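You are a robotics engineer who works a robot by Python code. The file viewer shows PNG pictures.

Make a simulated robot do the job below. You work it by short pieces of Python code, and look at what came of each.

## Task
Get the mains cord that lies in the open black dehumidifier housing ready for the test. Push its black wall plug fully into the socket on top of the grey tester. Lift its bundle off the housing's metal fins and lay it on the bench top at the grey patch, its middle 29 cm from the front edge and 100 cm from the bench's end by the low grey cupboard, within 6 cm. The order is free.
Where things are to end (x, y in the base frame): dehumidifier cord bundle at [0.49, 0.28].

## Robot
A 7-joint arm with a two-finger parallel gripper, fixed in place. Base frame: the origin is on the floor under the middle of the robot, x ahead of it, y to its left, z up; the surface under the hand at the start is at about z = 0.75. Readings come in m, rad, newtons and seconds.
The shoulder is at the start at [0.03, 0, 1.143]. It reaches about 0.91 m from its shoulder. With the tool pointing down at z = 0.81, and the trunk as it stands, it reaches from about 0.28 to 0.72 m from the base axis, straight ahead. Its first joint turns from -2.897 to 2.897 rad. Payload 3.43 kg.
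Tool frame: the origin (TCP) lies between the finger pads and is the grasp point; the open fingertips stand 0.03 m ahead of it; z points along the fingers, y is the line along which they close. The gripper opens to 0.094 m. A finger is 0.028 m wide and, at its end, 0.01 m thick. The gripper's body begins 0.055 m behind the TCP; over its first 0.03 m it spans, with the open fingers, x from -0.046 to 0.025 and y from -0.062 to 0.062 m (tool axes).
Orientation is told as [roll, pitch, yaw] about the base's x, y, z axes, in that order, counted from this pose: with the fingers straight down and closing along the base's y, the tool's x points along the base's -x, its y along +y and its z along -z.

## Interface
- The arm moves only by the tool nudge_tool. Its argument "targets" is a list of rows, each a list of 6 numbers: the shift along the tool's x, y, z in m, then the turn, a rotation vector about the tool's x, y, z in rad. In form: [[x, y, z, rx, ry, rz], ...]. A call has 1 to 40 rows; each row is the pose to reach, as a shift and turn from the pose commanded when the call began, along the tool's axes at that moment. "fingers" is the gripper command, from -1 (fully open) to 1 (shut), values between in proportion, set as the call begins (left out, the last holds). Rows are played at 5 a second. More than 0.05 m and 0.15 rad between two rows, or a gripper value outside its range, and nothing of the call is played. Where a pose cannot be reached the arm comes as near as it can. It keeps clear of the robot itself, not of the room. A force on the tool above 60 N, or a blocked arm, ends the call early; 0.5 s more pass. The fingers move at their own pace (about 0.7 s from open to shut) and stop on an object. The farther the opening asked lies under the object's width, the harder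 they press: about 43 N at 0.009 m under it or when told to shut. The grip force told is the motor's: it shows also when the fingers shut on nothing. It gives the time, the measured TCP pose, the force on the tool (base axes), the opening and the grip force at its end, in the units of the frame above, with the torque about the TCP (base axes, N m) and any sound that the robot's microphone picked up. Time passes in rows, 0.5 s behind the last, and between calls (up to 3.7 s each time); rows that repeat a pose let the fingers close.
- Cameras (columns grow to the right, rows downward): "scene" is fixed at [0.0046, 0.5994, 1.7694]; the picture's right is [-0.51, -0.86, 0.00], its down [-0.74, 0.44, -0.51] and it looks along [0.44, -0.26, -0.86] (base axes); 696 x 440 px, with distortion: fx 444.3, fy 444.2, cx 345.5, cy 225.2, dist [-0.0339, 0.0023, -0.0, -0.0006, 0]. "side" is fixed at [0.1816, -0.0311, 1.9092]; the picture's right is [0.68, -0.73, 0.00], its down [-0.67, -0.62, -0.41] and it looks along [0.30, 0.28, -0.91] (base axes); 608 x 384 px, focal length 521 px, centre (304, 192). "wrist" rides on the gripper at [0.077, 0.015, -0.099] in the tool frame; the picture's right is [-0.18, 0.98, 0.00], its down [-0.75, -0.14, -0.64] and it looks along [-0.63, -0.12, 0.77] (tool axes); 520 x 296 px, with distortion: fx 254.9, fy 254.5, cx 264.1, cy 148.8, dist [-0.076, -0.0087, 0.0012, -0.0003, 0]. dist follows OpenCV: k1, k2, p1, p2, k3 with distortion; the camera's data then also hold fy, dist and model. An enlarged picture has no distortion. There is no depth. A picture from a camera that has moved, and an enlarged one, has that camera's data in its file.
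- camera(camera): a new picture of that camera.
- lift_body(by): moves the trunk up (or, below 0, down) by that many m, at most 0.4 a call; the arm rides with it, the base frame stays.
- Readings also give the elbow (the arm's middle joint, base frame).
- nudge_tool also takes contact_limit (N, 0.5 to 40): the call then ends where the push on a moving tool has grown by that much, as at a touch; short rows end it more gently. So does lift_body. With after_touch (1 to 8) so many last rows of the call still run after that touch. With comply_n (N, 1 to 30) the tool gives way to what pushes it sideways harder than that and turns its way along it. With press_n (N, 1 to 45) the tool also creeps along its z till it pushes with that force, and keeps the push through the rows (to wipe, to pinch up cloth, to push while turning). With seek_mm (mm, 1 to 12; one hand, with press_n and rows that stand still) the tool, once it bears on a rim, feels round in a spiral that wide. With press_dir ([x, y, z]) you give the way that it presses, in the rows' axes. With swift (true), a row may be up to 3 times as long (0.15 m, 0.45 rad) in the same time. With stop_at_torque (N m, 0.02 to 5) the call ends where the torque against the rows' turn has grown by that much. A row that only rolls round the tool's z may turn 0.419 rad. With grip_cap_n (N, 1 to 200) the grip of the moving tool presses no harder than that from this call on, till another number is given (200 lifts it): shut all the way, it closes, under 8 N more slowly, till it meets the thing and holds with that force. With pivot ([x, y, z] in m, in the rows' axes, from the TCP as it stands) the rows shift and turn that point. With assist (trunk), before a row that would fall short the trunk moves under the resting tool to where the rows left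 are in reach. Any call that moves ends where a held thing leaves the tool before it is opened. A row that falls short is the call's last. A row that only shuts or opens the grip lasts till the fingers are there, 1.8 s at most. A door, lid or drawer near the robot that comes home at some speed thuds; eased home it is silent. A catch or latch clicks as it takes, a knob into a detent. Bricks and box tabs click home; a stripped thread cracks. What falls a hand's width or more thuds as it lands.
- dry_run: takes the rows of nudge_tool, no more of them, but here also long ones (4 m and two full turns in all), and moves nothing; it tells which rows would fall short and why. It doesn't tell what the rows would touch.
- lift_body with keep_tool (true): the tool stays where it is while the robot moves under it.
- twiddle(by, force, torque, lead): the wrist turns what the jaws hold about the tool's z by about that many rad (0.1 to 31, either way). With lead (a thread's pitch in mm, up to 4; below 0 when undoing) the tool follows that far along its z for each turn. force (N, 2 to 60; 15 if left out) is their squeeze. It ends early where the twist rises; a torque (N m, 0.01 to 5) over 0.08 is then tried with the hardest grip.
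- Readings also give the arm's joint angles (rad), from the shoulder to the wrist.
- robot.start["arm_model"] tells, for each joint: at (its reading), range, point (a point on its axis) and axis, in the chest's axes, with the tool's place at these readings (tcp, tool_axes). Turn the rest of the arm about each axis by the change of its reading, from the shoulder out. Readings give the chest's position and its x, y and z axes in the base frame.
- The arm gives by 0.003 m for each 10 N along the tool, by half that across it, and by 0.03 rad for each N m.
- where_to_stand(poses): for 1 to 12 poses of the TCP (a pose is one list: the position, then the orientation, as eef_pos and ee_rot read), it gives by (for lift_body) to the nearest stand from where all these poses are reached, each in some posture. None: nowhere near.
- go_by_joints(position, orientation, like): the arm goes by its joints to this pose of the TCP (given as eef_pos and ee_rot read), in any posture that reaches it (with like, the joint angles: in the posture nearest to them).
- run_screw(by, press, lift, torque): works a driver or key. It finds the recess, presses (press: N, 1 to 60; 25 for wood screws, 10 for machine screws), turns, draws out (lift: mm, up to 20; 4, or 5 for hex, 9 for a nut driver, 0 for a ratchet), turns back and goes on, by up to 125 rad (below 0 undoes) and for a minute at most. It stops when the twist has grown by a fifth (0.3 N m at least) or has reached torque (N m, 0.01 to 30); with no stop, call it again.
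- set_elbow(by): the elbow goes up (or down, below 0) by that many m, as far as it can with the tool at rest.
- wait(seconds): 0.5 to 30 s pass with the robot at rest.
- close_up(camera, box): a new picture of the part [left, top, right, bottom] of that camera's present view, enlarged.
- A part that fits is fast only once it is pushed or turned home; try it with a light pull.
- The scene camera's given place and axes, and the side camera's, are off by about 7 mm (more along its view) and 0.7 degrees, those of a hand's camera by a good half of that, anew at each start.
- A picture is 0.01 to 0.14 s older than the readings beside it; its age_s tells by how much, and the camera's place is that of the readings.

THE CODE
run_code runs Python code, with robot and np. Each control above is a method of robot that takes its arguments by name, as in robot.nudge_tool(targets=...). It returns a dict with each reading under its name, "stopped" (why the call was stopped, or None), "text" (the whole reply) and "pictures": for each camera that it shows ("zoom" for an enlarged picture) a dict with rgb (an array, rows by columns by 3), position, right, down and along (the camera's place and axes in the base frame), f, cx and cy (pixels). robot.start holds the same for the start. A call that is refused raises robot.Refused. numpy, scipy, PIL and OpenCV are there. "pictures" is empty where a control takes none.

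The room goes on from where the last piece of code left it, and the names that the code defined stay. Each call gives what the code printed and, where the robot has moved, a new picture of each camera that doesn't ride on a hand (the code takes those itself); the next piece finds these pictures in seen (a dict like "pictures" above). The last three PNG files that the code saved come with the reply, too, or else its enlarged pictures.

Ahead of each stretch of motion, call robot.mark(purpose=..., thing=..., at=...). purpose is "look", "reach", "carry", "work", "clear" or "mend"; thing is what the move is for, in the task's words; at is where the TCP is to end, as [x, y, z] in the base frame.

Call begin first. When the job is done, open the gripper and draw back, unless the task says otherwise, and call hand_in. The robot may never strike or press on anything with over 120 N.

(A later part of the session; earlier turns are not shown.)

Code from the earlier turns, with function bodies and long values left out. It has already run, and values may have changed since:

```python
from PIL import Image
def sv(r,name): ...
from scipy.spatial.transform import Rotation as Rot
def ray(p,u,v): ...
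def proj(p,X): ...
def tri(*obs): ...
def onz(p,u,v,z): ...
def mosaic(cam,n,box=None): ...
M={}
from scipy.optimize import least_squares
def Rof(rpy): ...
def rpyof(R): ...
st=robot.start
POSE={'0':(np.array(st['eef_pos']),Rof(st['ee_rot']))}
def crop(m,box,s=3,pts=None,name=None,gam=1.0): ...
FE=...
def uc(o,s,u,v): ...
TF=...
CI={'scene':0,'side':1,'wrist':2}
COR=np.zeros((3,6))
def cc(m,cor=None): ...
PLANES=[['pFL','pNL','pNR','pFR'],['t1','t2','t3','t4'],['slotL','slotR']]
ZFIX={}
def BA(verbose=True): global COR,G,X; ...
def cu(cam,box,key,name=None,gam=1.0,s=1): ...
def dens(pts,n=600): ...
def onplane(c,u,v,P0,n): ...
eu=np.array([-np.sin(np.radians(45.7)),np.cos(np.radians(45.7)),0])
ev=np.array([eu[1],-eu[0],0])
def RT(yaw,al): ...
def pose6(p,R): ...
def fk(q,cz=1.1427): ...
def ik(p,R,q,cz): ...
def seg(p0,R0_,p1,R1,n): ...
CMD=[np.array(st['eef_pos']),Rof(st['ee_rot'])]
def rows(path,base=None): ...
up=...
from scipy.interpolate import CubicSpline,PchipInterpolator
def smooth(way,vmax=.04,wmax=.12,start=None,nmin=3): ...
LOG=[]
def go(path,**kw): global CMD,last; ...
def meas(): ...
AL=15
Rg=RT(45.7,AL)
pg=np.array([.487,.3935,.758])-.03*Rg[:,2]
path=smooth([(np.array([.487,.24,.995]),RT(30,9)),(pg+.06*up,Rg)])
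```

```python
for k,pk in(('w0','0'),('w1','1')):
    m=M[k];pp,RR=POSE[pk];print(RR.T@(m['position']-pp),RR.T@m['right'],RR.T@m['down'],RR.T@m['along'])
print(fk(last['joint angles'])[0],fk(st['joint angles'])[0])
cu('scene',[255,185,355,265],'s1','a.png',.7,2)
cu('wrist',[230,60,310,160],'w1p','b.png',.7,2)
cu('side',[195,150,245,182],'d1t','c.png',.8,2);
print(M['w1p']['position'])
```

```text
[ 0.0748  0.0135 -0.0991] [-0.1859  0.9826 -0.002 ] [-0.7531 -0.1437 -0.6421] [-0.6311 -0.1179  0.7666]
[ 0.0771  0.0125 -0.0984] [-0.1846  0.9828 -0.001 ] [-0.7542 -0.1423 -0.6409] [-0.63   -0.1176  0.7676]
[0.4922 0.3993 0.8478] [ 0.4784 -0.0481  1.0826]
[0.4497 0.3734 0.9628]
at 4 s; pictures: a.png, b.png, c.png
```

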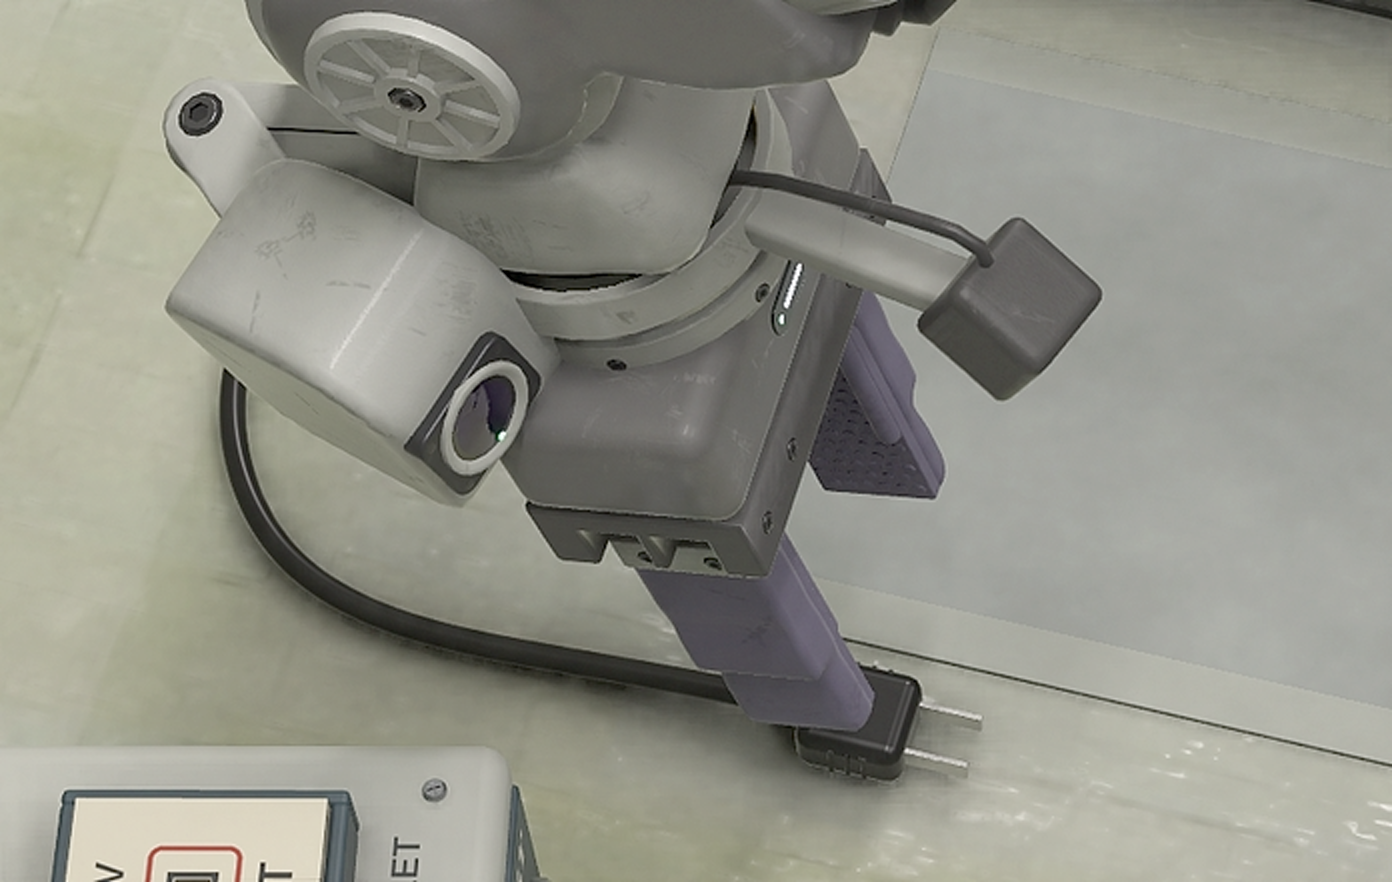

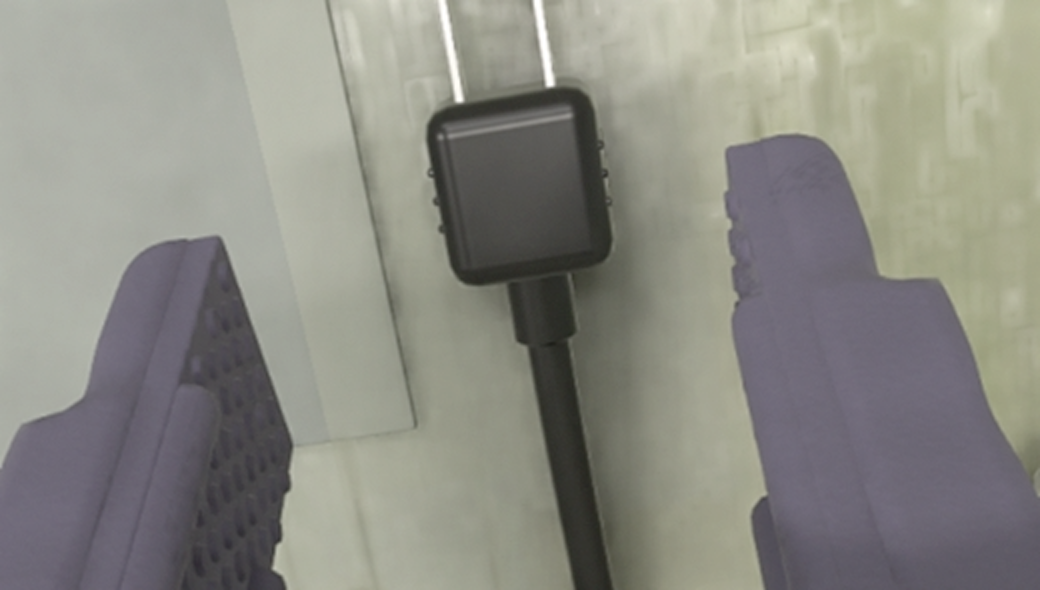

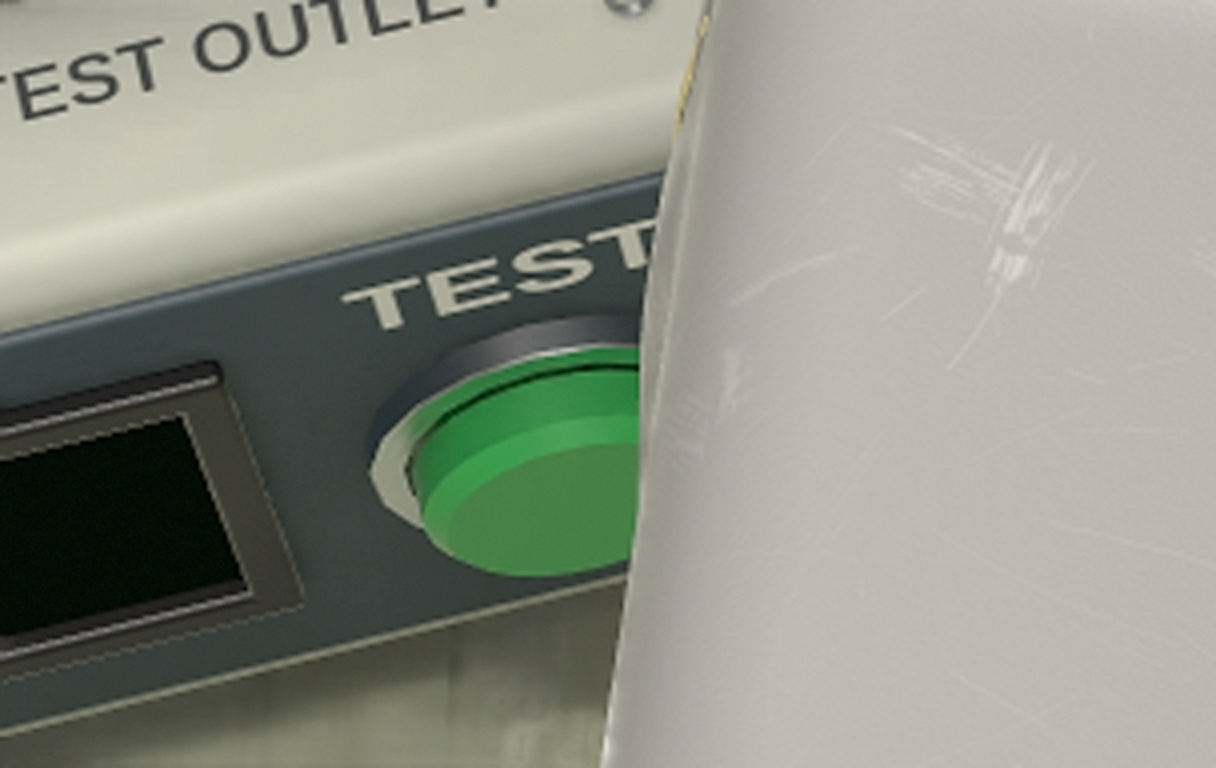

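```python
MC=np.array([.077,.015,-.099]);MA=np.array([[-.1852,.9827,-.0015],[-.7537,-.143,-.6415],[-.6305,-.1178,.7671]]).T;U,_,Vt=np.linalg.svd(MA);MA=U@Vt
for k in M:
    if M[k]['cam']=='wrist': M[k]['pk']='1' if k.startswith('w1') else '0'
DP={}
def pose(pk,dp=None):
    d=(DP if dp is None else dp).get(pk,np.zeros(6));pp,RR=POSE[pk];return pp+d[:3],Rot.from_rotvec(d[3:]).as_matrix()@RR
def cc(m,cor=None,dp=None):
    if isinstance(m,str): m=M[m]
    c=(COR if cor is None else cor)[CI[m['cam']]]
    if m['cam']=='wrist':
        pp,RR=pose(m['pk'],dp);A=RR@MA;o=pp+RR@MC
    else:
        A=np.stack([m['right'],m['down'],m['along']],1);U,_,Vt=np.linalg.svd(A);A=U@Vt;o=m['position']
    B=A@Rot.from_rotvec(c[3:]).as_matrix()
    return dict(m,position=o+A@c[:3],right=B[:,0],down=B[:,1],along=B[:,2])
def sig(k): return max(1.0,M[k]['f']/(900 if M[k]['cam']=='wrist' else 2500))
def BA(verbose=True,show_names=None):
    global COR,G,X,DP
    names=list(FE);pks=list(POSE);n0=24+6*len(pks)
    X0=np.array([tri(*[(cc(k),*uv) for k,uv in FE[n].items()])[0] for n in names])
    g0=np.array([.0213,.0387,-.0627,.0135,.03,.0245]);gs=np.array([.01,.01,.01,.001,.0005,.001])
    sg=np.array([[.005,.005,.008,.008,.008,.008]]*2+[[.003,.003,.005,.005,.005,.005]]);ps=np.array([.0004]*3+[.001]*3)
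    used=set(k for n in names for k in FE[n])|set(t[0] for t in TF)
    def res(x,show=False):
        cor=x[:18].reshape(3,6);g=x[18:24];dd=x[24:n0].reshape(-1,6);dp=dict(zip(pks,dd));Xs=x[n0:].reshape(-1,3);C={k:cc(k,cor,dp) for k in used};PP={k:pose(k,dp) for k in pks}
        r=[(cor/sg).ravel(),(g-g0)/gs,(dd/ps).ravel()]
        for n,Xp in zip(names,Xs):
            for k,uv in FE[n].items():
                e=(proj(C[k],Xp)[0]-uv)/sig(k);r.append(e)
                if show and np.abs(e).max()>1.5:print(n,k,e)
        for k,pk,fn,uv in TF:
            p,R=PP[pk];e=(proj(C[k],p+R@np.array(fn(g)))[0]-uv)/sig(k)/(2 if k[0]=='w' else 1.3);r.append(e)
            if show and np.abs(e).max()>1.5:print('tool',k,np.array(fn(g)),e)
        for pl in PLANES:
            z=np.array([Xs[names.index(n),2] for n in pl]);r.append((z-z.mean())/.0003)
        for n,(z,s) in ZFIX.items(): r.append([(Xs[names.index(n),2]-z)/s])
        return np.concatenate(r)
    s=least_squares(res,np.r_[COR.ravel(),g0,np.zeros(n0-24),X0.ravel()],loss='soft_l1',f_scale=2,x_scale=.001,max_nfev=30)
    res(s.x,verbose);COR=s.x[:18].reshape(3,6);G=s.x[18:24];DP=dict(zip(pks,s.x[24:n0].reshape(-1,6)));X=dict(zip(names,s.x[n0:].reshape(-1,3)))
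    sd=np.sqrt(np.diag(np.linalg.inv(s.jac.T@s.jac)))
    print(COR);print(G);print(DP)
    for i,n in enumerate(names):
        if show_names is None or n in show_names:print(n,X[n],sd[n0+3*i:n0+3+3*i])
h=lambda u,v:((u+.5)/2-.5,(v+.5)/2-.5)
FE['pFL'].update(w1p=h(415,429),s_plug=(206,115),d_plug=(410,88))
FE['tipL']={'s_plug':(472,290),'d_plug':(272,341),'w1':(519,254)}
FE['tipR']={'s_plug':(489,234),'d_plug':(331,340),'w1':(475,261)}
FE['ptop']={'s_plug':(346,220),'d_plug':(301,215),'w1p':h(517,190)}
FE['disp1']={'d1t':h(183,415),'w1':(1126,476)}
FE['Tfoot']={'d1t':h(393,328),'w1':(1029,526)}
FE['disp2']={'d1t':h(302,603),'w1':(984,423)}
PLANES.append(['tipL','tipR'])
w=.0248
TF+=[('s1','1',lambda g:(g[5],g[1],g[2]),h(768,521)),('s1','1',lambda g:(g[5],g[0],g[2]),h(792,449)),
('s1','1',lambda g:(g[3],-.0248,g[4]),h(935,498)),('s1','1',lambda g:(-g[3],-.0248,g[4]),h(824,489)),
('w1p','1',lambda g:(g[3],-.0248,g[4]),h(219,236)),('w1p','1',lambda g:(g[3],.0248,g[4]),h(726,149)),('w1p','1',lambda g:(-g[3],-.0248,g[4]),h(294,445)),('w1','1',lambda g:(g[5],g[1],g[2]),(869,662))]
BA(show_names=['pFL','pNL','tipL','tipR','ptop','slotL','slotR','t1','t2','t3','t4','term'])
W=cc('w1p');zc=X['ptop'][2]-.006
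cs=[onz(W,*h(*q),zc) for q in[(505,94),(540,276),(436,200),(604,175)]]
tipm=(X['tipL']+X['tipR'])/2
print([((c_-tipm)@ev,(c_-tipm)@eu) for c_ in cs],X['ptop']-tipm)
d=X['ptop']-tipm;print(np.degrees(np.arctan2(d[1],d[0])));d=X['tipL']-X['tipR'];print(np.degrees(np.arctan2(d[1],d[0]))-90,np.linalg.norm(d))
```

```text
tool s0 [0.0134 0.047  0.0301] [ 1.4013 -1.623 ]
tool w1p [0.0134 0.0248 0.0301] [-1.7304 -0.015 ]
[[-0.0021  0.001  -0.0055 -0.0091 -0.0031 -0.0039]
 [ 0.0004  0.0028  0.0045  0.0005  0.003  -0.0051]
 [-0.0004 -0.0005 -0.0044 -0.002  -0.0059  0.0019]]
[ 0.0213  0.0387 -0.0624  0.0134  0.0301  0.0236]
{'0': array([ 0.0001,  0.0002,  0.0001,  0.0005, -0.0001, -0.0009]), '1': array([-0.0001, -0.0002, -0.0001, -0.0002, -0.    ,  0.0005])}
pFL [0.5288 0.4049 0.7505] [0.0007 0.0006 0.0012]
pNL [0.3305 0.2064 0.7505] [0.0007 0.0006 0.0012]
t1 [0.5443 0.62   0.8505] [0.001  0.0009 0.0015]
t2 [0.4729 0.4996 0.8505] [0.0009 0.0007 0.0015]
t3 [0.3348 0.7442 0.8505] [0.0011 0.0011 0.0015]
t4 [0.2634 0.6237 0.8505] [0.0009 0.0009 0.0015]
term [0.5681 0.0921 0.8349] [0.0008 0.0006 0.0014]
slotL [0.4589 0.5603 0.8684] [0.0009 0.0007 0.0014]
slotR [0.4698 0.5539 0.8684] [0.0009 0.0007 0.0014]
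tipL [0.4625 0.3804 0.7597] [0.0006 0.0005 0.0013]
tipR [0.4713 0.3713 0.7598] [0.0006 0.0005 0.0013]
ptop [0.4863 0.3948 0.7648] [0.0006 0.0005 0.0015]
[(np.float64(0.015032301130175792), np.float64(-0.00032427997212787713)), (np.float64(0.04094255366898594), np.float64(-2.315453268379719e-05)), (np.float64(0.02756154398027886), np.float64(-0.012560019257774918)), (np.float64(0.02831152826099519), np.float64(0.011240466915069778))] [0.0193 0.019  0.005 ]
44.48410914496875
44.080484455617295 0.012640368644552149
at 4 s; pictures: none, as the robot has not moved
```

```python
YP=44.5;ev=np.array([np.cos(np.radians(YP)),np.sin(np.radians(YP)),0]);eu=np.array([-ev[1],ev[0],0])
Rg=RT(YP,AL);tipc=tipm+.032*ev-.0003*eu;tipc[2]=.7555;pg=tipc-.03*Rg[:,2];print(pg)
robot.mark(purpose='reach',thing='black wall plug',at=[float(v) for v in pg])
go(seg(*CMD,pg,Rg,6),contact_limit=6)
POSE['2']=meas()
def cw(box,key,pk,name=None,gam=.7,s=2):
    m=cu('wrist',box,key,name,gam,s);m['pk']=pk;return m
cw([170,70,350,190],'w2','2','a.png');cu('scene',[270,205,360,275],'s2','b.png',.7,2);
```

```text
[0.4955 0.4035 0.7845]
clock: 6.6
eef_pos: [0.4948, 0.4025, 0.7857]
ee_rot: [0.006, 0.265, 0.775]
ft_force: [0.5, 0.0, 0.4]
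wrist_torque: [0.01, -0.01, 0.01]
gripper_width: 0.0496
gripper_force: 0.0
joint angles: [-0.658, 1.499, 0.19, 0.646, -0.215, 1.271, 0.014]
elbow: [0.3159, 0.2291, 1.1316]
joints allow a turn about the tool's z of: [3.142, -3.142]
trunk travel left (down, up): [-0.152, 0.438]
chest position: [-0.0002, -0.0008, 1.1427]
chest axes: [[1.0, 0.0, -0.0003], [0.0, 1.0, -0.0002], [0.0003, 0.0002, 1.0]]
err [-0.0007 -0.001   0.0012] [ 0.0019  0.0063 -0.0032]
at 7 s; pictures: scene, side, a.png, b.png
```

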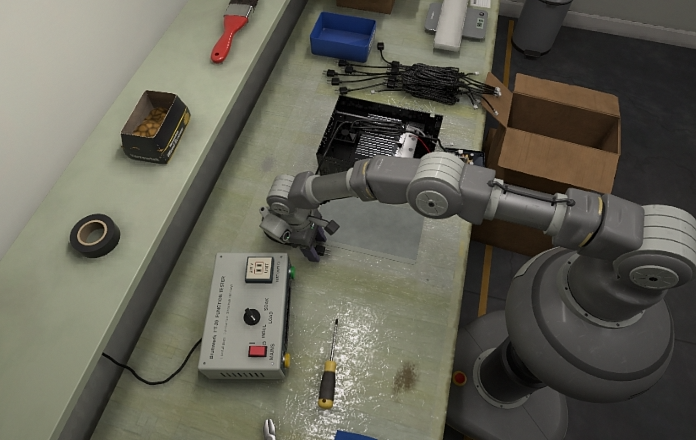

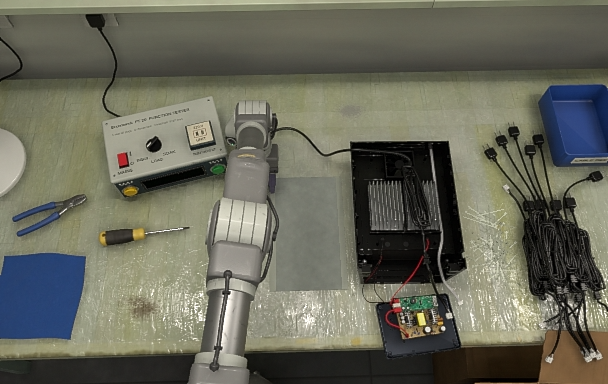

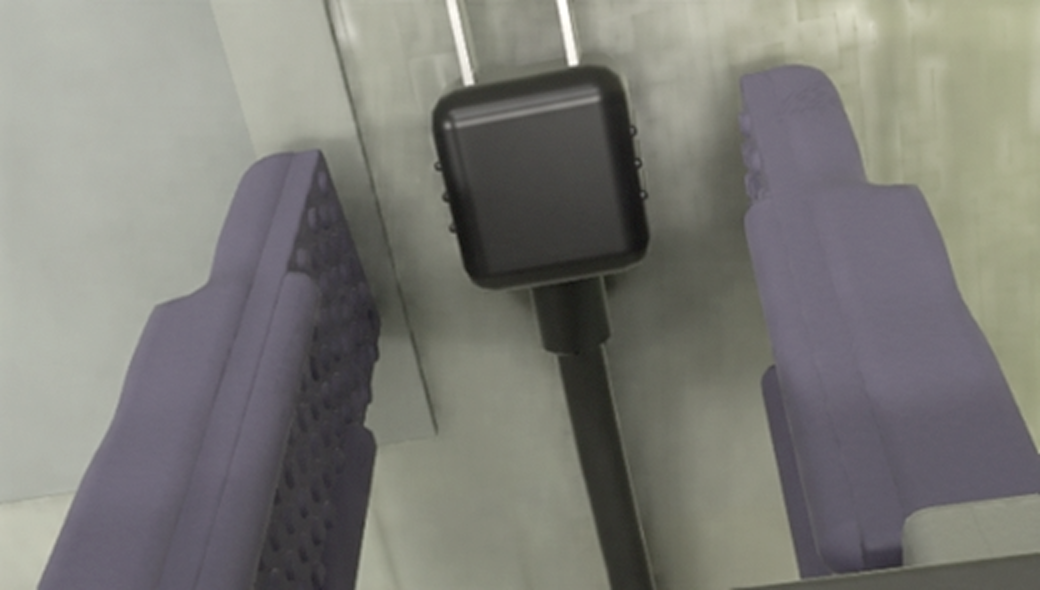

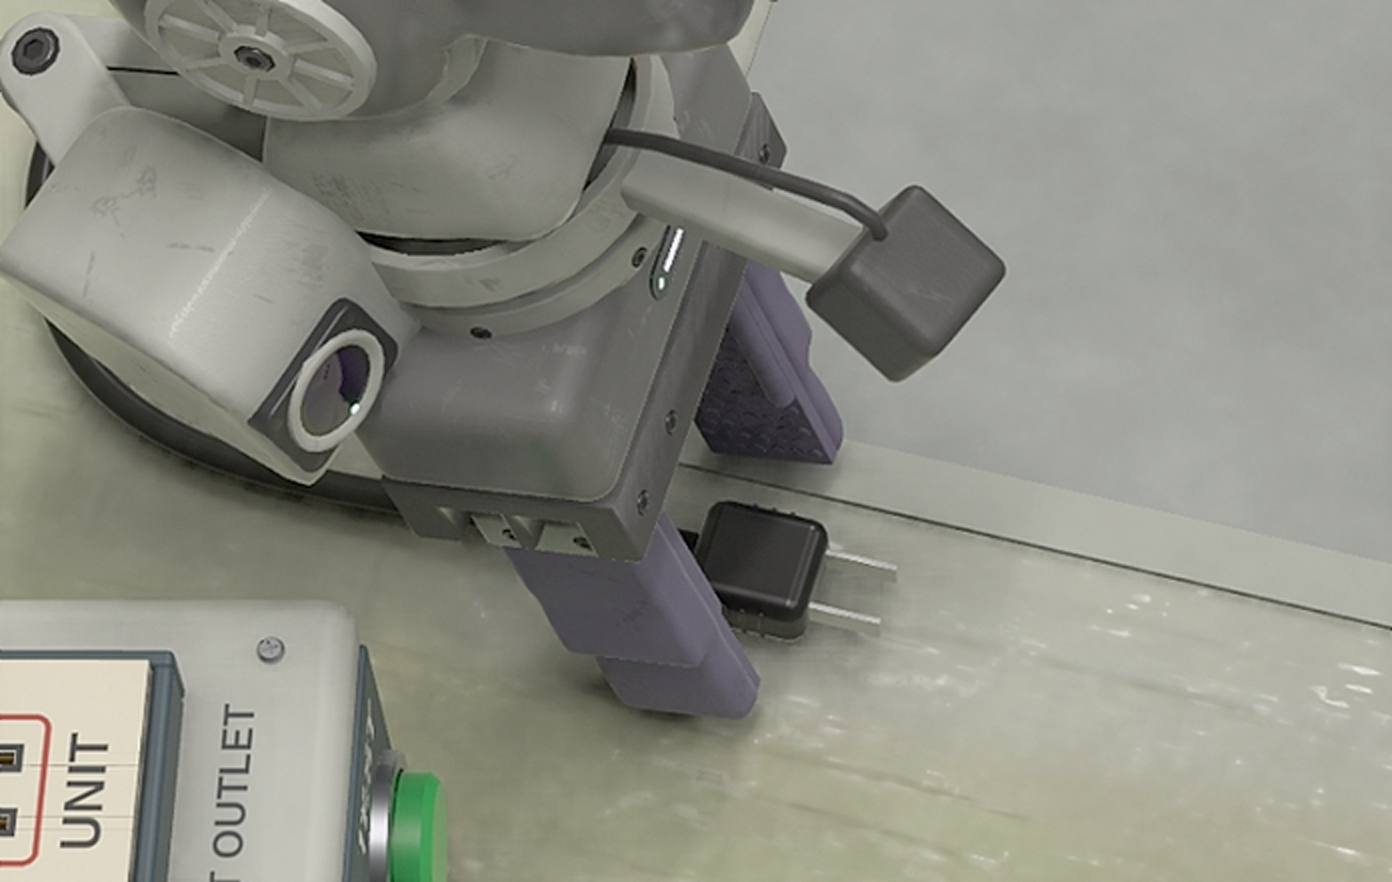

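```python
cw([180,30,340,130],'w2b','2','a.png')
FE['pFL'].update(w2=h(436,432));FE['ptop'].update(w2=h(538,182))
TF+=[('s2','2',lambda g:(g[5],g[1],g[2]),h(643,501)),('s2','2',lambda g:(g[5],g[0],g[2]),h(671,421)),('s2','2',lambda g:(g[5],-g[1],g[2]),h(765,153)),
('s2','2',lambda g:(g[3],-.0248,g[4]),h(833,464)),('s2','2',lambda g:(-g[3],-.0248,g[4]),h(714,453))]
BA(show_names=['pFL','pNL','tipL','tipR','ptop','slotL','slotR'])
pp,RR=pose('2');tipm=(X['tipL']+X['tipR'])/2
for q in([.014,0,.03],[-.014,0,.03]):
    x=pp+RR@q;print((x-tipm)@ev,(x-tipm)@eu,x[2])
print(proj(cc('w2b'),[X['tipL'],X['tipR']])*2)
```

```text
tool s0 [0.0134 0.047  0.0301] [ 1.4578 -1.6661]
tool w1p [0.0134 0.0248 0.0301] [-1.6758 -0.0085]
[[-0.0038  0.0012 -0.0049 -0.0093 -0.0011 -0.0051]
 [ 0.0008  0.0014  0.0049 -0.0013  0.0028 -0.0053]
 [-0.0003 -0.0003 -0.0045 -0.001  -0.007   0.0008]]
[ 0.0214  0.0389 -0.0624  0.0134  0.0301  0.0234]
{'0': array([ 0.    ,  0.0001, -0.    ,  0.0001, -0.0001, -0.0009]), '1': array([-0.0007, -0.0007, -0.0004, -0.0005,  0.0002,  0.0005]), '2': array([ 0.0006,  0.0004,  0.0004,  0.0002, -0.0002,  0.0001])}
pFL [0.5282 0.4042 0.7497] [0.0007 0.0005 0.0011]
pNL [0.3301 0.2058 0.7497] [0.0007 0.0006 0.0011]
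slotL [0.4586 0.5599 0.8673] [0.0009 0.0007 0.0013]
slotR [0.4694 0.5535 0.8673] [0.0009 0.0007 0.0013]
tipL [0.462  0.3798 0.759 ] [0.0006 0.0005 0.0012]
tipR [0.4708 0.3707 0.7591] [0.0006 0.0005 0.0012]
ptop [0.4857 0.3942 0.7638] [0.0006 0.0005 0.0015]
0.018761100978189983 -0.0003759117240730702 0.7608438532644829
0.045785902026623866 -0.0004185889945238846 0.7535186701989783
[[556.4399 156.5535]
 [426.9077 181.1804]]
at 7 s; pictures: a.png
```

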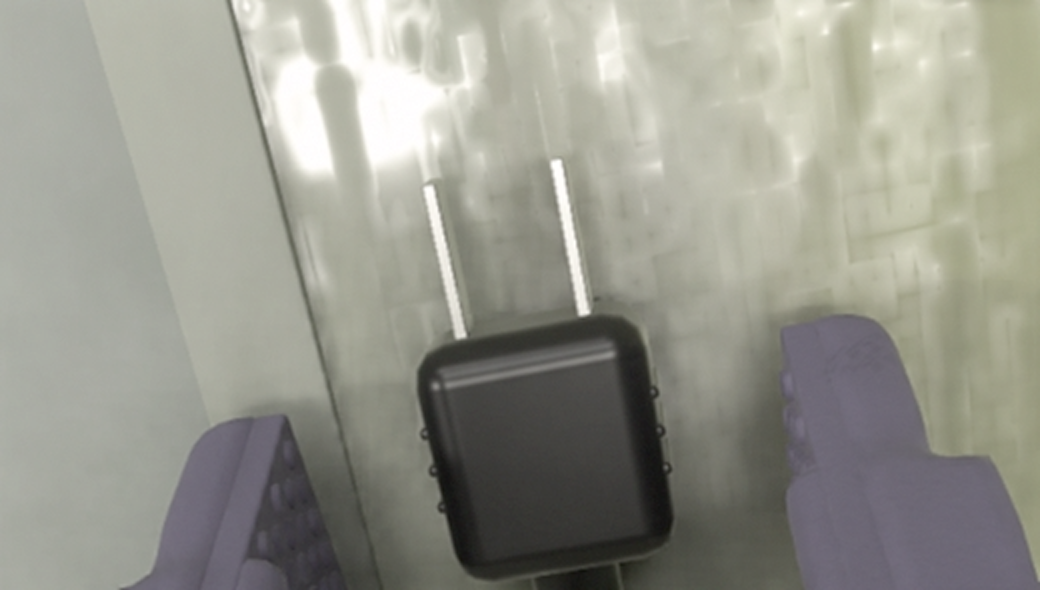

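```python
pg2=CMD[0]-.002*up
robot.mark(purpose='reach',thing='black wall plug',at=[float(v) for v in pg2])
go([(pg2,CMD[1])]*4,fingers=1)
POSE['3']=meas()
cw([170,40,350,170],'w3','3','a.png');cu('scene',[290,225,350,265],'s3','b.png',.7,2);
```

```text
clock: 7.7
eef_pos: [0.4959, 0.4037, 0.7842]
ee_rot: [0.002, 0.261, 0.773]
ft_force: [0.0, -0.5, 2.8]
mean force: [0.07, -0.48, 2.44]
wrist_torque: [-0.03, 0.04, 0.0]
gripper_width: 0.0229
gripper_force: 43.2
joint angles: [-0.66, 1.508, 0.188, 0.632, -0.216, 1.278, 0.016]
elbow: [0.3147, 0.2292, 1.1297]
joints allow a turn about the tool's z of: [3.142, -3.142]
trunk travel left (down, up): [-0.152, 0.438]
chest position: [-0.0003, -0.0011, 1.1427]
chest axes: [[1.0, 0.0, -0.0001], [0.0, 1.0, 0.0], [0.0001, 0.0, 1.0]]
err [0.0004 0.0002 0.0017] [ 0.0019  0.0008 -0.0042]
at 8 s; pictures: scene, side, a.png, b.png
```

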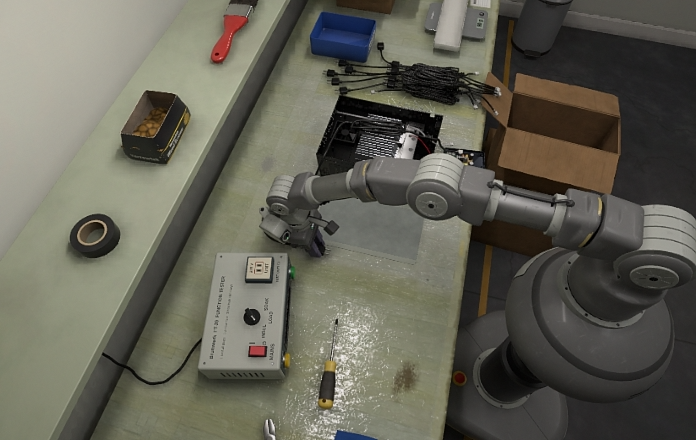

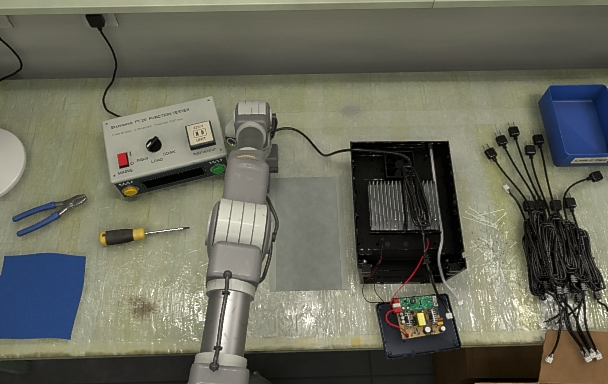

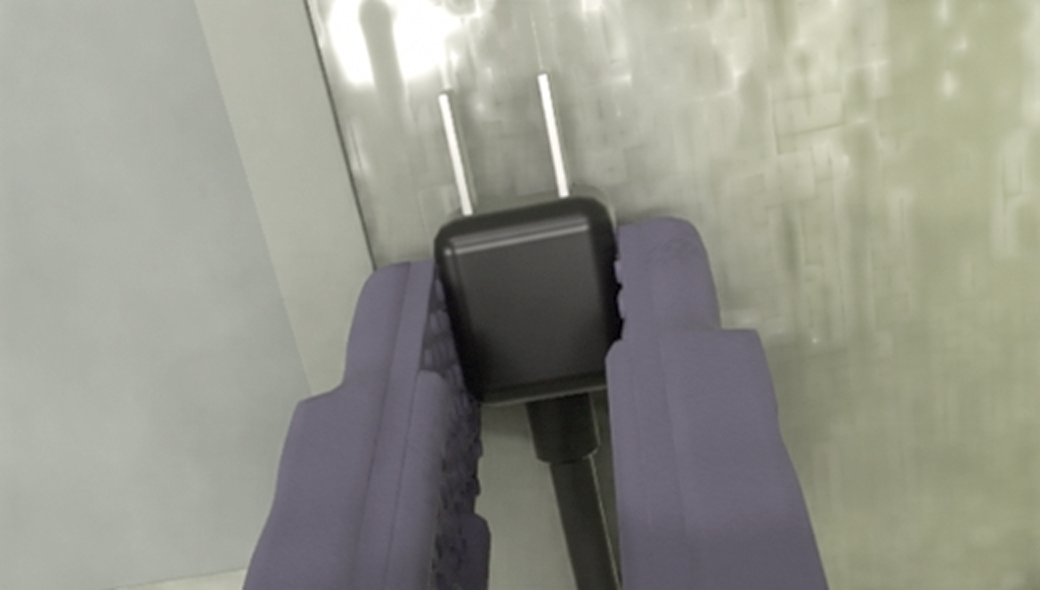

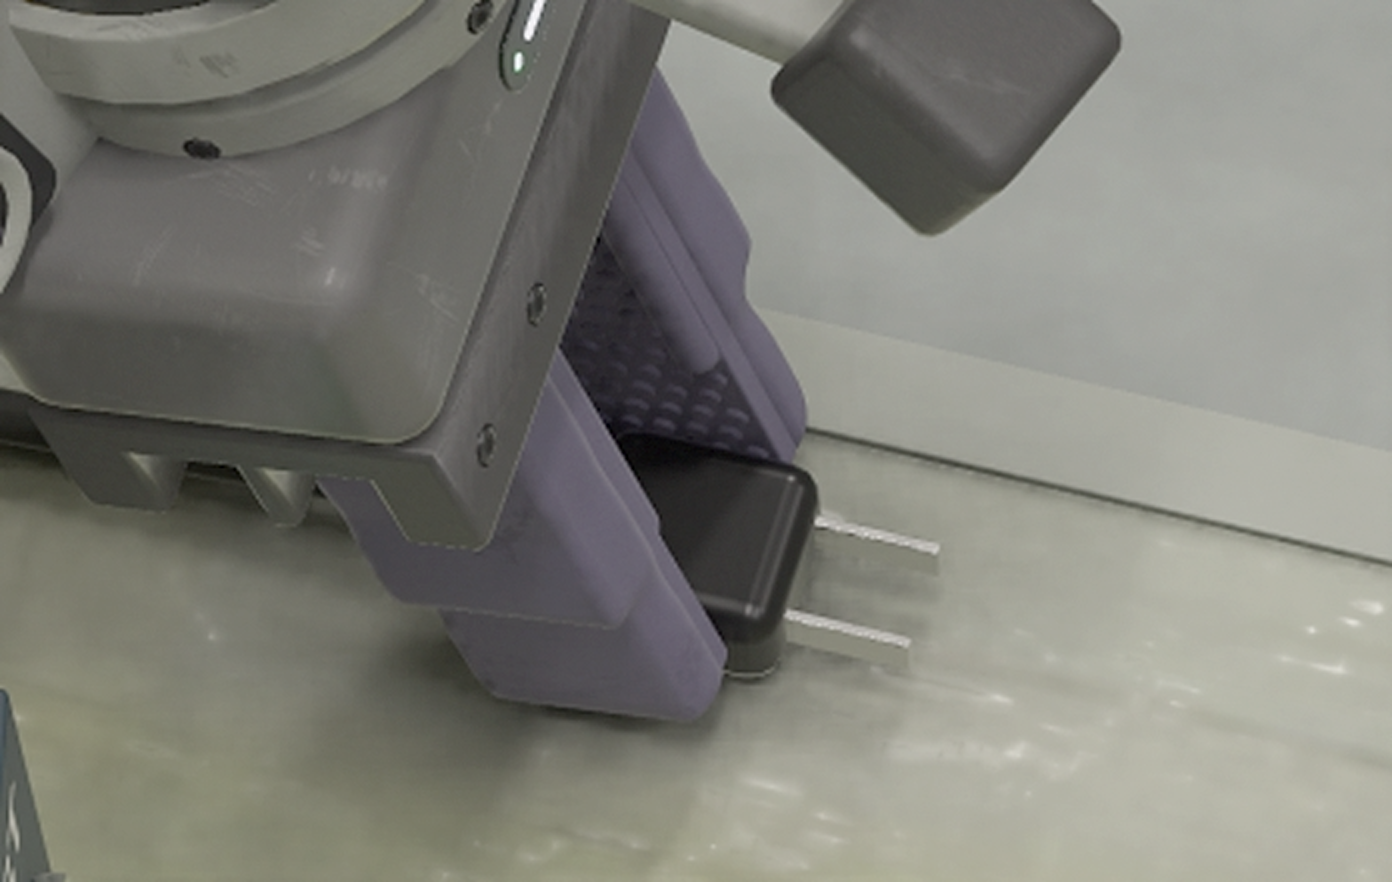

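```python
FE['tipL'].update(w2b=h(556,159));FE['tipR'].update(w2b=h(429,184))
FE['tipL3']={'w3':h(543,74),'s3':h(909,645)};FE['tipR3']={'w3':h(444,95),'s3':h(939,550)}
FE['pFL'].pop('x',None)
TF+=[('s3','3',lambda g:(g[5],g[1],g[2]),h(487,444)),('s3','3',lambda g:(g[5],g[0],g[2]),h(537,303))]
for n,s,d in [('c1',(184,293),(163,125)),('c2',(205,111),(333,86)),('c3',(406,111),(367,230)),('c4',(389,294),(196,271))]: FE[n]={'s_test':s,'d_test':d}
PLANES[2]=['slotL','slotR','c1','c2','c3','c4']
BA(show_names=['pFL','tipL','tipR','tipL3','tipR3','ptop','slotL','slotR','c1','c2','c3','c4'])
pp,RR=pose('3')
TL,TR=RR.T@(X['tipL3']-pp),RR.T@(X['tipR3']-pp);print(TL,TR)
hv=RR.T@up;hv[1]=0;hv/=np.linalg.norm(hv);av=np.array([-hv[2],0,hv[0]]);print('axis',av,'h',hv)
TIP=(TL+TR)/2-.00315*hv;print('TIP',TIP)
d=X['t1']-X['t3']+X['t2']-X['t4'];YS=np.degrees(np.arctan2(d[1],d[0]))+90;d=X['c2']-X['c1']+X['c3']-X['c4'];print(YS,np.degrees(np.arctan2(d[1],d[0]))+90)
SO=(X['slotL']+X['slotR'])/2;print(SO,(X['c1']+X['c2']+X['c3']+X['c4'])/4)
Ri=RT(YS,AL-90);print(Ri@av)
ph=SO+.04*up-Ri@TIP
def tipway(t,R): return (np.array(t)-R@TIP,R)
t0=CMD[0]+CMD[1]@TIP
path=smooth([tipway(t0+[0,0,.035],RT(YP,AL-4)),tipway([.468,.41,.875],RT(49,-32)),tipway([.466,.48,.91],RT(55,-60)),(ph,Ri)],vmax=.03,wmax=.11)
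es=np.array([np.cos(np.radians(YS)),np.sin(np.radians(YS)),0]);el=np.array([-es[1],es[0],0])
HP={'tip':[TIP],'fing':[[x,y,z] for x in(-.014,.014) for y in(-.027,.027) for z in(.03,-.02)],'body':[[x,y,z] for x in(-.025,.025) for y in(-.046,.046) for z in(-.055,-.09)],'cam':[[x,y,z] for x in(.06,.10) for y in(0,.03) for z in(-.09,-.13)],'block':[[-.012,.078,-.108],[-.062,.055,-.108]]}
def clear(pp,RR):
    out={}
    for k,v in HP.items():
        Q=pp+np.array(v)@RR.T;a_=(Q-SO)@es;b_=(Q-SO)@el
        dd=np.stack([np.maximum(np.maximum(-.075-a_,a_-.11),0),np.maximum(np.maximum(-.05-b_,b_-.22),0),np.maximum(Q[:,2]-.868,0)],1)
        out[k]=(round(float(np.linalg.norm(dd,axis=1).min()),3),round(float(Q[:,2].min()-.75),3))
    return out
for q in path: print(q[0],clear(*q))
print(robot.dry_run(targets=rows(path))['text'])
```

```text
tool s0 [0.0134 0.047  0.0301] [ 1.5136 -1.6754]
tool w1p [0.0134 0.0248 0.0301] [-1.7376  0.0496]
[[-0.0039  0.0015 -0.0054 -0.0092 -0.0011 -0.0049]
 [ 0.0007  0.0016  0.0045 -0.0011  0.0029 -0.0054]
 [-0.0002 -0.0003 -0.0046 -0.0013 -0.0071  0.0008]]
[ 0.0214  0.039  -0.0625  0.0134  0.0301  0.0234]
{'0': array([ 0.    ,  0.0001, -0.    ,  0.0002, -0.0002, -0.0009]), '1': array([-0.0006, -0.0005, -0.0005, -0.0004,  0.0002,  0.0006]), '2': array([ 0.0006,  0.0006,  0.0005,  0.0002, -0.0002,  0.0001]), '3': array([-0.    , -0.0002,  0.    , -0.0001,  0.0001, -0.    ])}
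pFL [0.5284 0.4045 0.7495] [0.0006 0.0004 0.0011]
slotL [0.4586 0.5602 0.8673] [0.0008 0.0006 0.0012]
slotR [0.4695 0.5538 0.8673] [0.0008 0.0006 0.0012]
tipL [0.4621 0.38   0.7588] [0.0004 0.0004 0.0011]
tipR [0.4709 0.371  0.7588] [0.0005 0.0004 0.0011]
ptop [0.4858 0.3944 0.7636] [0.0005 0.0004 0.0014]
tipL3 [0.4625 0.3795 0.7584] [0.0005 0.0004 0.0018]
tipR3 [0.4712 0.3708 0.7592] [0.0006 0.0005 0.0021]
c1 [0.4549 0.5926 0.8674] [0.0008 0.0006 0.0012]
c2 [0.4997 0.5663 0.8672] [0.0008 0.0006 0.0012]
c3 [0.4729 0.5212 0.8673] [0.0008 0.0006 0.0012]
c4 [0.4281 0.5476 0.8673] [0.0008 0.0006 0.0012]
[0.0325 0.0061 0.0355] [ 0.0326 -0.0062  0.0347]
axis [0.9661 0.     0.2581] h [ 0.2581  0.     -0.9661]
TIP [ 0.0318 -0.0001  0.0381]
59.33648624841866 59.5416033514384
[0.464  0.557  0.8673] [0.4639 0.5569 0.8673]
[-0.0004 -0.0006 -1.    ]
[0.4952 0.403  0.792 ] {'tip': (0.092, 0.013), 'fing': (0.038, 0.009), 'body': (0.021, 0.089), 'cam': (0.075, 0.144), 'block': (0.026, 0.131)}
[0.4945 0.4022 0.811 ] {'tip': (0.092, 0.031), 'fing': (0.038, 0.029), 'body': (0.02, 0.109), 'cam': (0.087, 0.162), 'block': (0.042, 0.153)}
[0.4923 0.4023 0.8385] {'tip': (0.09, 0.055), 'fing': (0.038, 0.057), 'body': (0.028, 0.14), 'cam': (0.107, 0.185), 'block': (0.073, 0.188)}
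[0.4895 0.4033 0.8587] {'tip': (0.087, 0.071), 'fing': (0.037, 0.078), 'body': (0.048, 0.163), 'cam': (0.124, 0.2), 'block': (0.098, 0.216)}
[0.4866 0.4046 0.8744] {'tip': (0.083, 0.084), 'fing': (0.033, 0.093), 'body': (0.065, 0.177), 'cam': (0.138, 0.206), 'block': (0.118, 0.233)}
[0.4836 0.4064 0.8876] {'tip': (0.078, 0.094), 'fing': (0.029, 0.105), 'body': (0.081, 0.187), 'cam': (0.148, 0.207), 'block': (0.133, 0.246)}
[0.4805 0.4084 0.8991] {'tip': (0.073, 0.103), 'fing': (0.026, 0.116), 'body': (0.095, 0.194), 'cam': (0.156, 0.206), 'block': (0.146, 0.256)}
[0.4773 0.4107 0.9095] {'tip': (0.067, 0.112), 'fing': (0.028, 0.126), 'body': (0.107, 0.2), 'cam': (0.162, 0.204), 'block': (0.157, 0.264)}
[0.4741 0.4134 0.9191] {'tip': (0.061, 0.12), 'fing': (0.035, 0.136), 'body': (0.118, 0.205), 'cam': (0.166, 0.2), 'block': (0.167, 0.27)}
[0.4709 0.417  0.9283] {'tip': (0.055, 0.129), 'fing': (0.042, 0.146), 'body': (0.125, 0.209), 'cam': (0.169, 0.195), 'block': (0.175, 0.274)}
[0.4674 0.4239 0.9377] {'tip': (0.047, 0.138), 'fing': (0.045, 0.156), 'body': (0.127, 0.213), 'cam': (0.168, 0.191), 'block': (0.181, 0.277)}
[0.4638 0.4339 0.9462] {'tip': (0.041, 0.147), 'fing': (0.05, 0.165), 'body': (0.127, 0.216), 'cam': (0.164, 0.186), 'block': (0.185, 0.279)}
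[0.4603 0.4464 0.9528] {'tip': (0.038, 0.154), 'fing': (0.056, 0.173), 'body': (0.124, 0.217), 'cam': (0.156, 0.179), 'block': (0.185, 0.278)}
[0.4571 0.4609 0.9563] {'tip': (0.041, 0.159), 'fing': (0.061, 0.179), 'body': (0.117, 0.214), 'cam': (0.144, 0.169), 'block': (0.18, 0.274)}
[0.4542 0.4789 0.956 ] {'tip': (0.043, 0.161), 'fing': (0.062, 0.18), 'body': (0.105, 0.208), 'cam': (0.126, 0.156), 'block': (0.169, 0.264)}
[0.4516 0.5045 0.9531] {'tip': (0.042, 0.16), 'fing': (0.061, 0.179), 'body': (0.088, 0.199), 'cam': (0.097, 0.141), 'block': (0.152, 0.252)}
[0.4501 0.5232 0.9498] {'tip': (0.04, 0.158), 'fing': (0.06, 0.178), 'body': (0.077, 0.192), 'cam': (0.077, 0.13), 'block': (0.138, 0.242)}
[0.4494 0.5324 0.9478] {'tip': (0.039, 0.157), 'fing': (0.059, 0.177), 'body': (0.071, 0.188), 'cam': (0.067, 0.125), 'block': (0.131, 0.237)}
every row is in reach
at 8 s; pictures: scene, side
```

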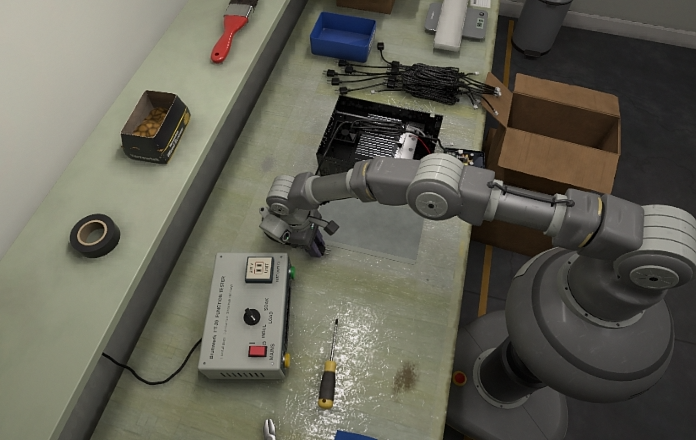

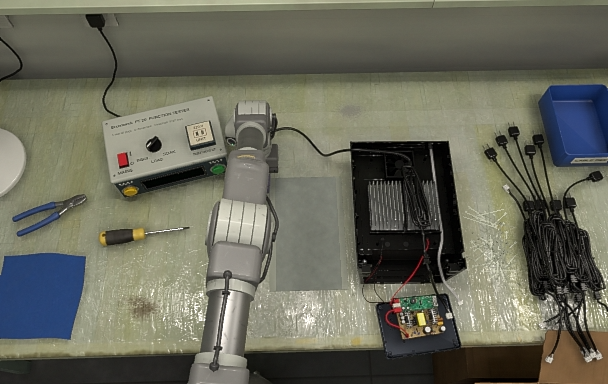

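```python
robot.mark(purpose='carry',thing='black wall plug',at=[float(v) for v in ph])
go(path)
POSE['4']=meas()
cw([150,0,370,140],'w4','4','a.png');cu('scene',[225,215,335,295],'s4','b.png',.7,2);cu('side',[160,95,260,175],'d4','c.png',.7,2);
```

```text
clock: 11.8
eef_pos: [0.4494, 0.5319, 0.9488]
ee_rot: [0.018, -1.303, 1.016]
ft_force: [-0.1, 0.3, -0.5]
wrist_torque: [-0.01, 0.02, -0.03]
gripper_width: 0.0229
gripper_force: 43.2
joint angles: [-0.798, 1.014, 0.066, 1.766, -0.222, -0.937, 0.03]
elbow: [0.2587, 0.2375, 1.3019]
joints allow a turn about the tool's z of: [5.061, -4.887]
trunk travel left (down, up): [-0.152, 0.438]
chest position: [-0.0003, -0.0008, 1.1425]
chest axes: [[1.0, 0.0, -0.0002], [0.0, 1.0, -0.0003], [0.0002, 0.0003, 1.0]]
err [ 0.     -0.0005  0.001 ] [-0.0027  0.0071 -0.0022]
at 12 s; pictures: scene, side, a.png, b.png, c.png
```

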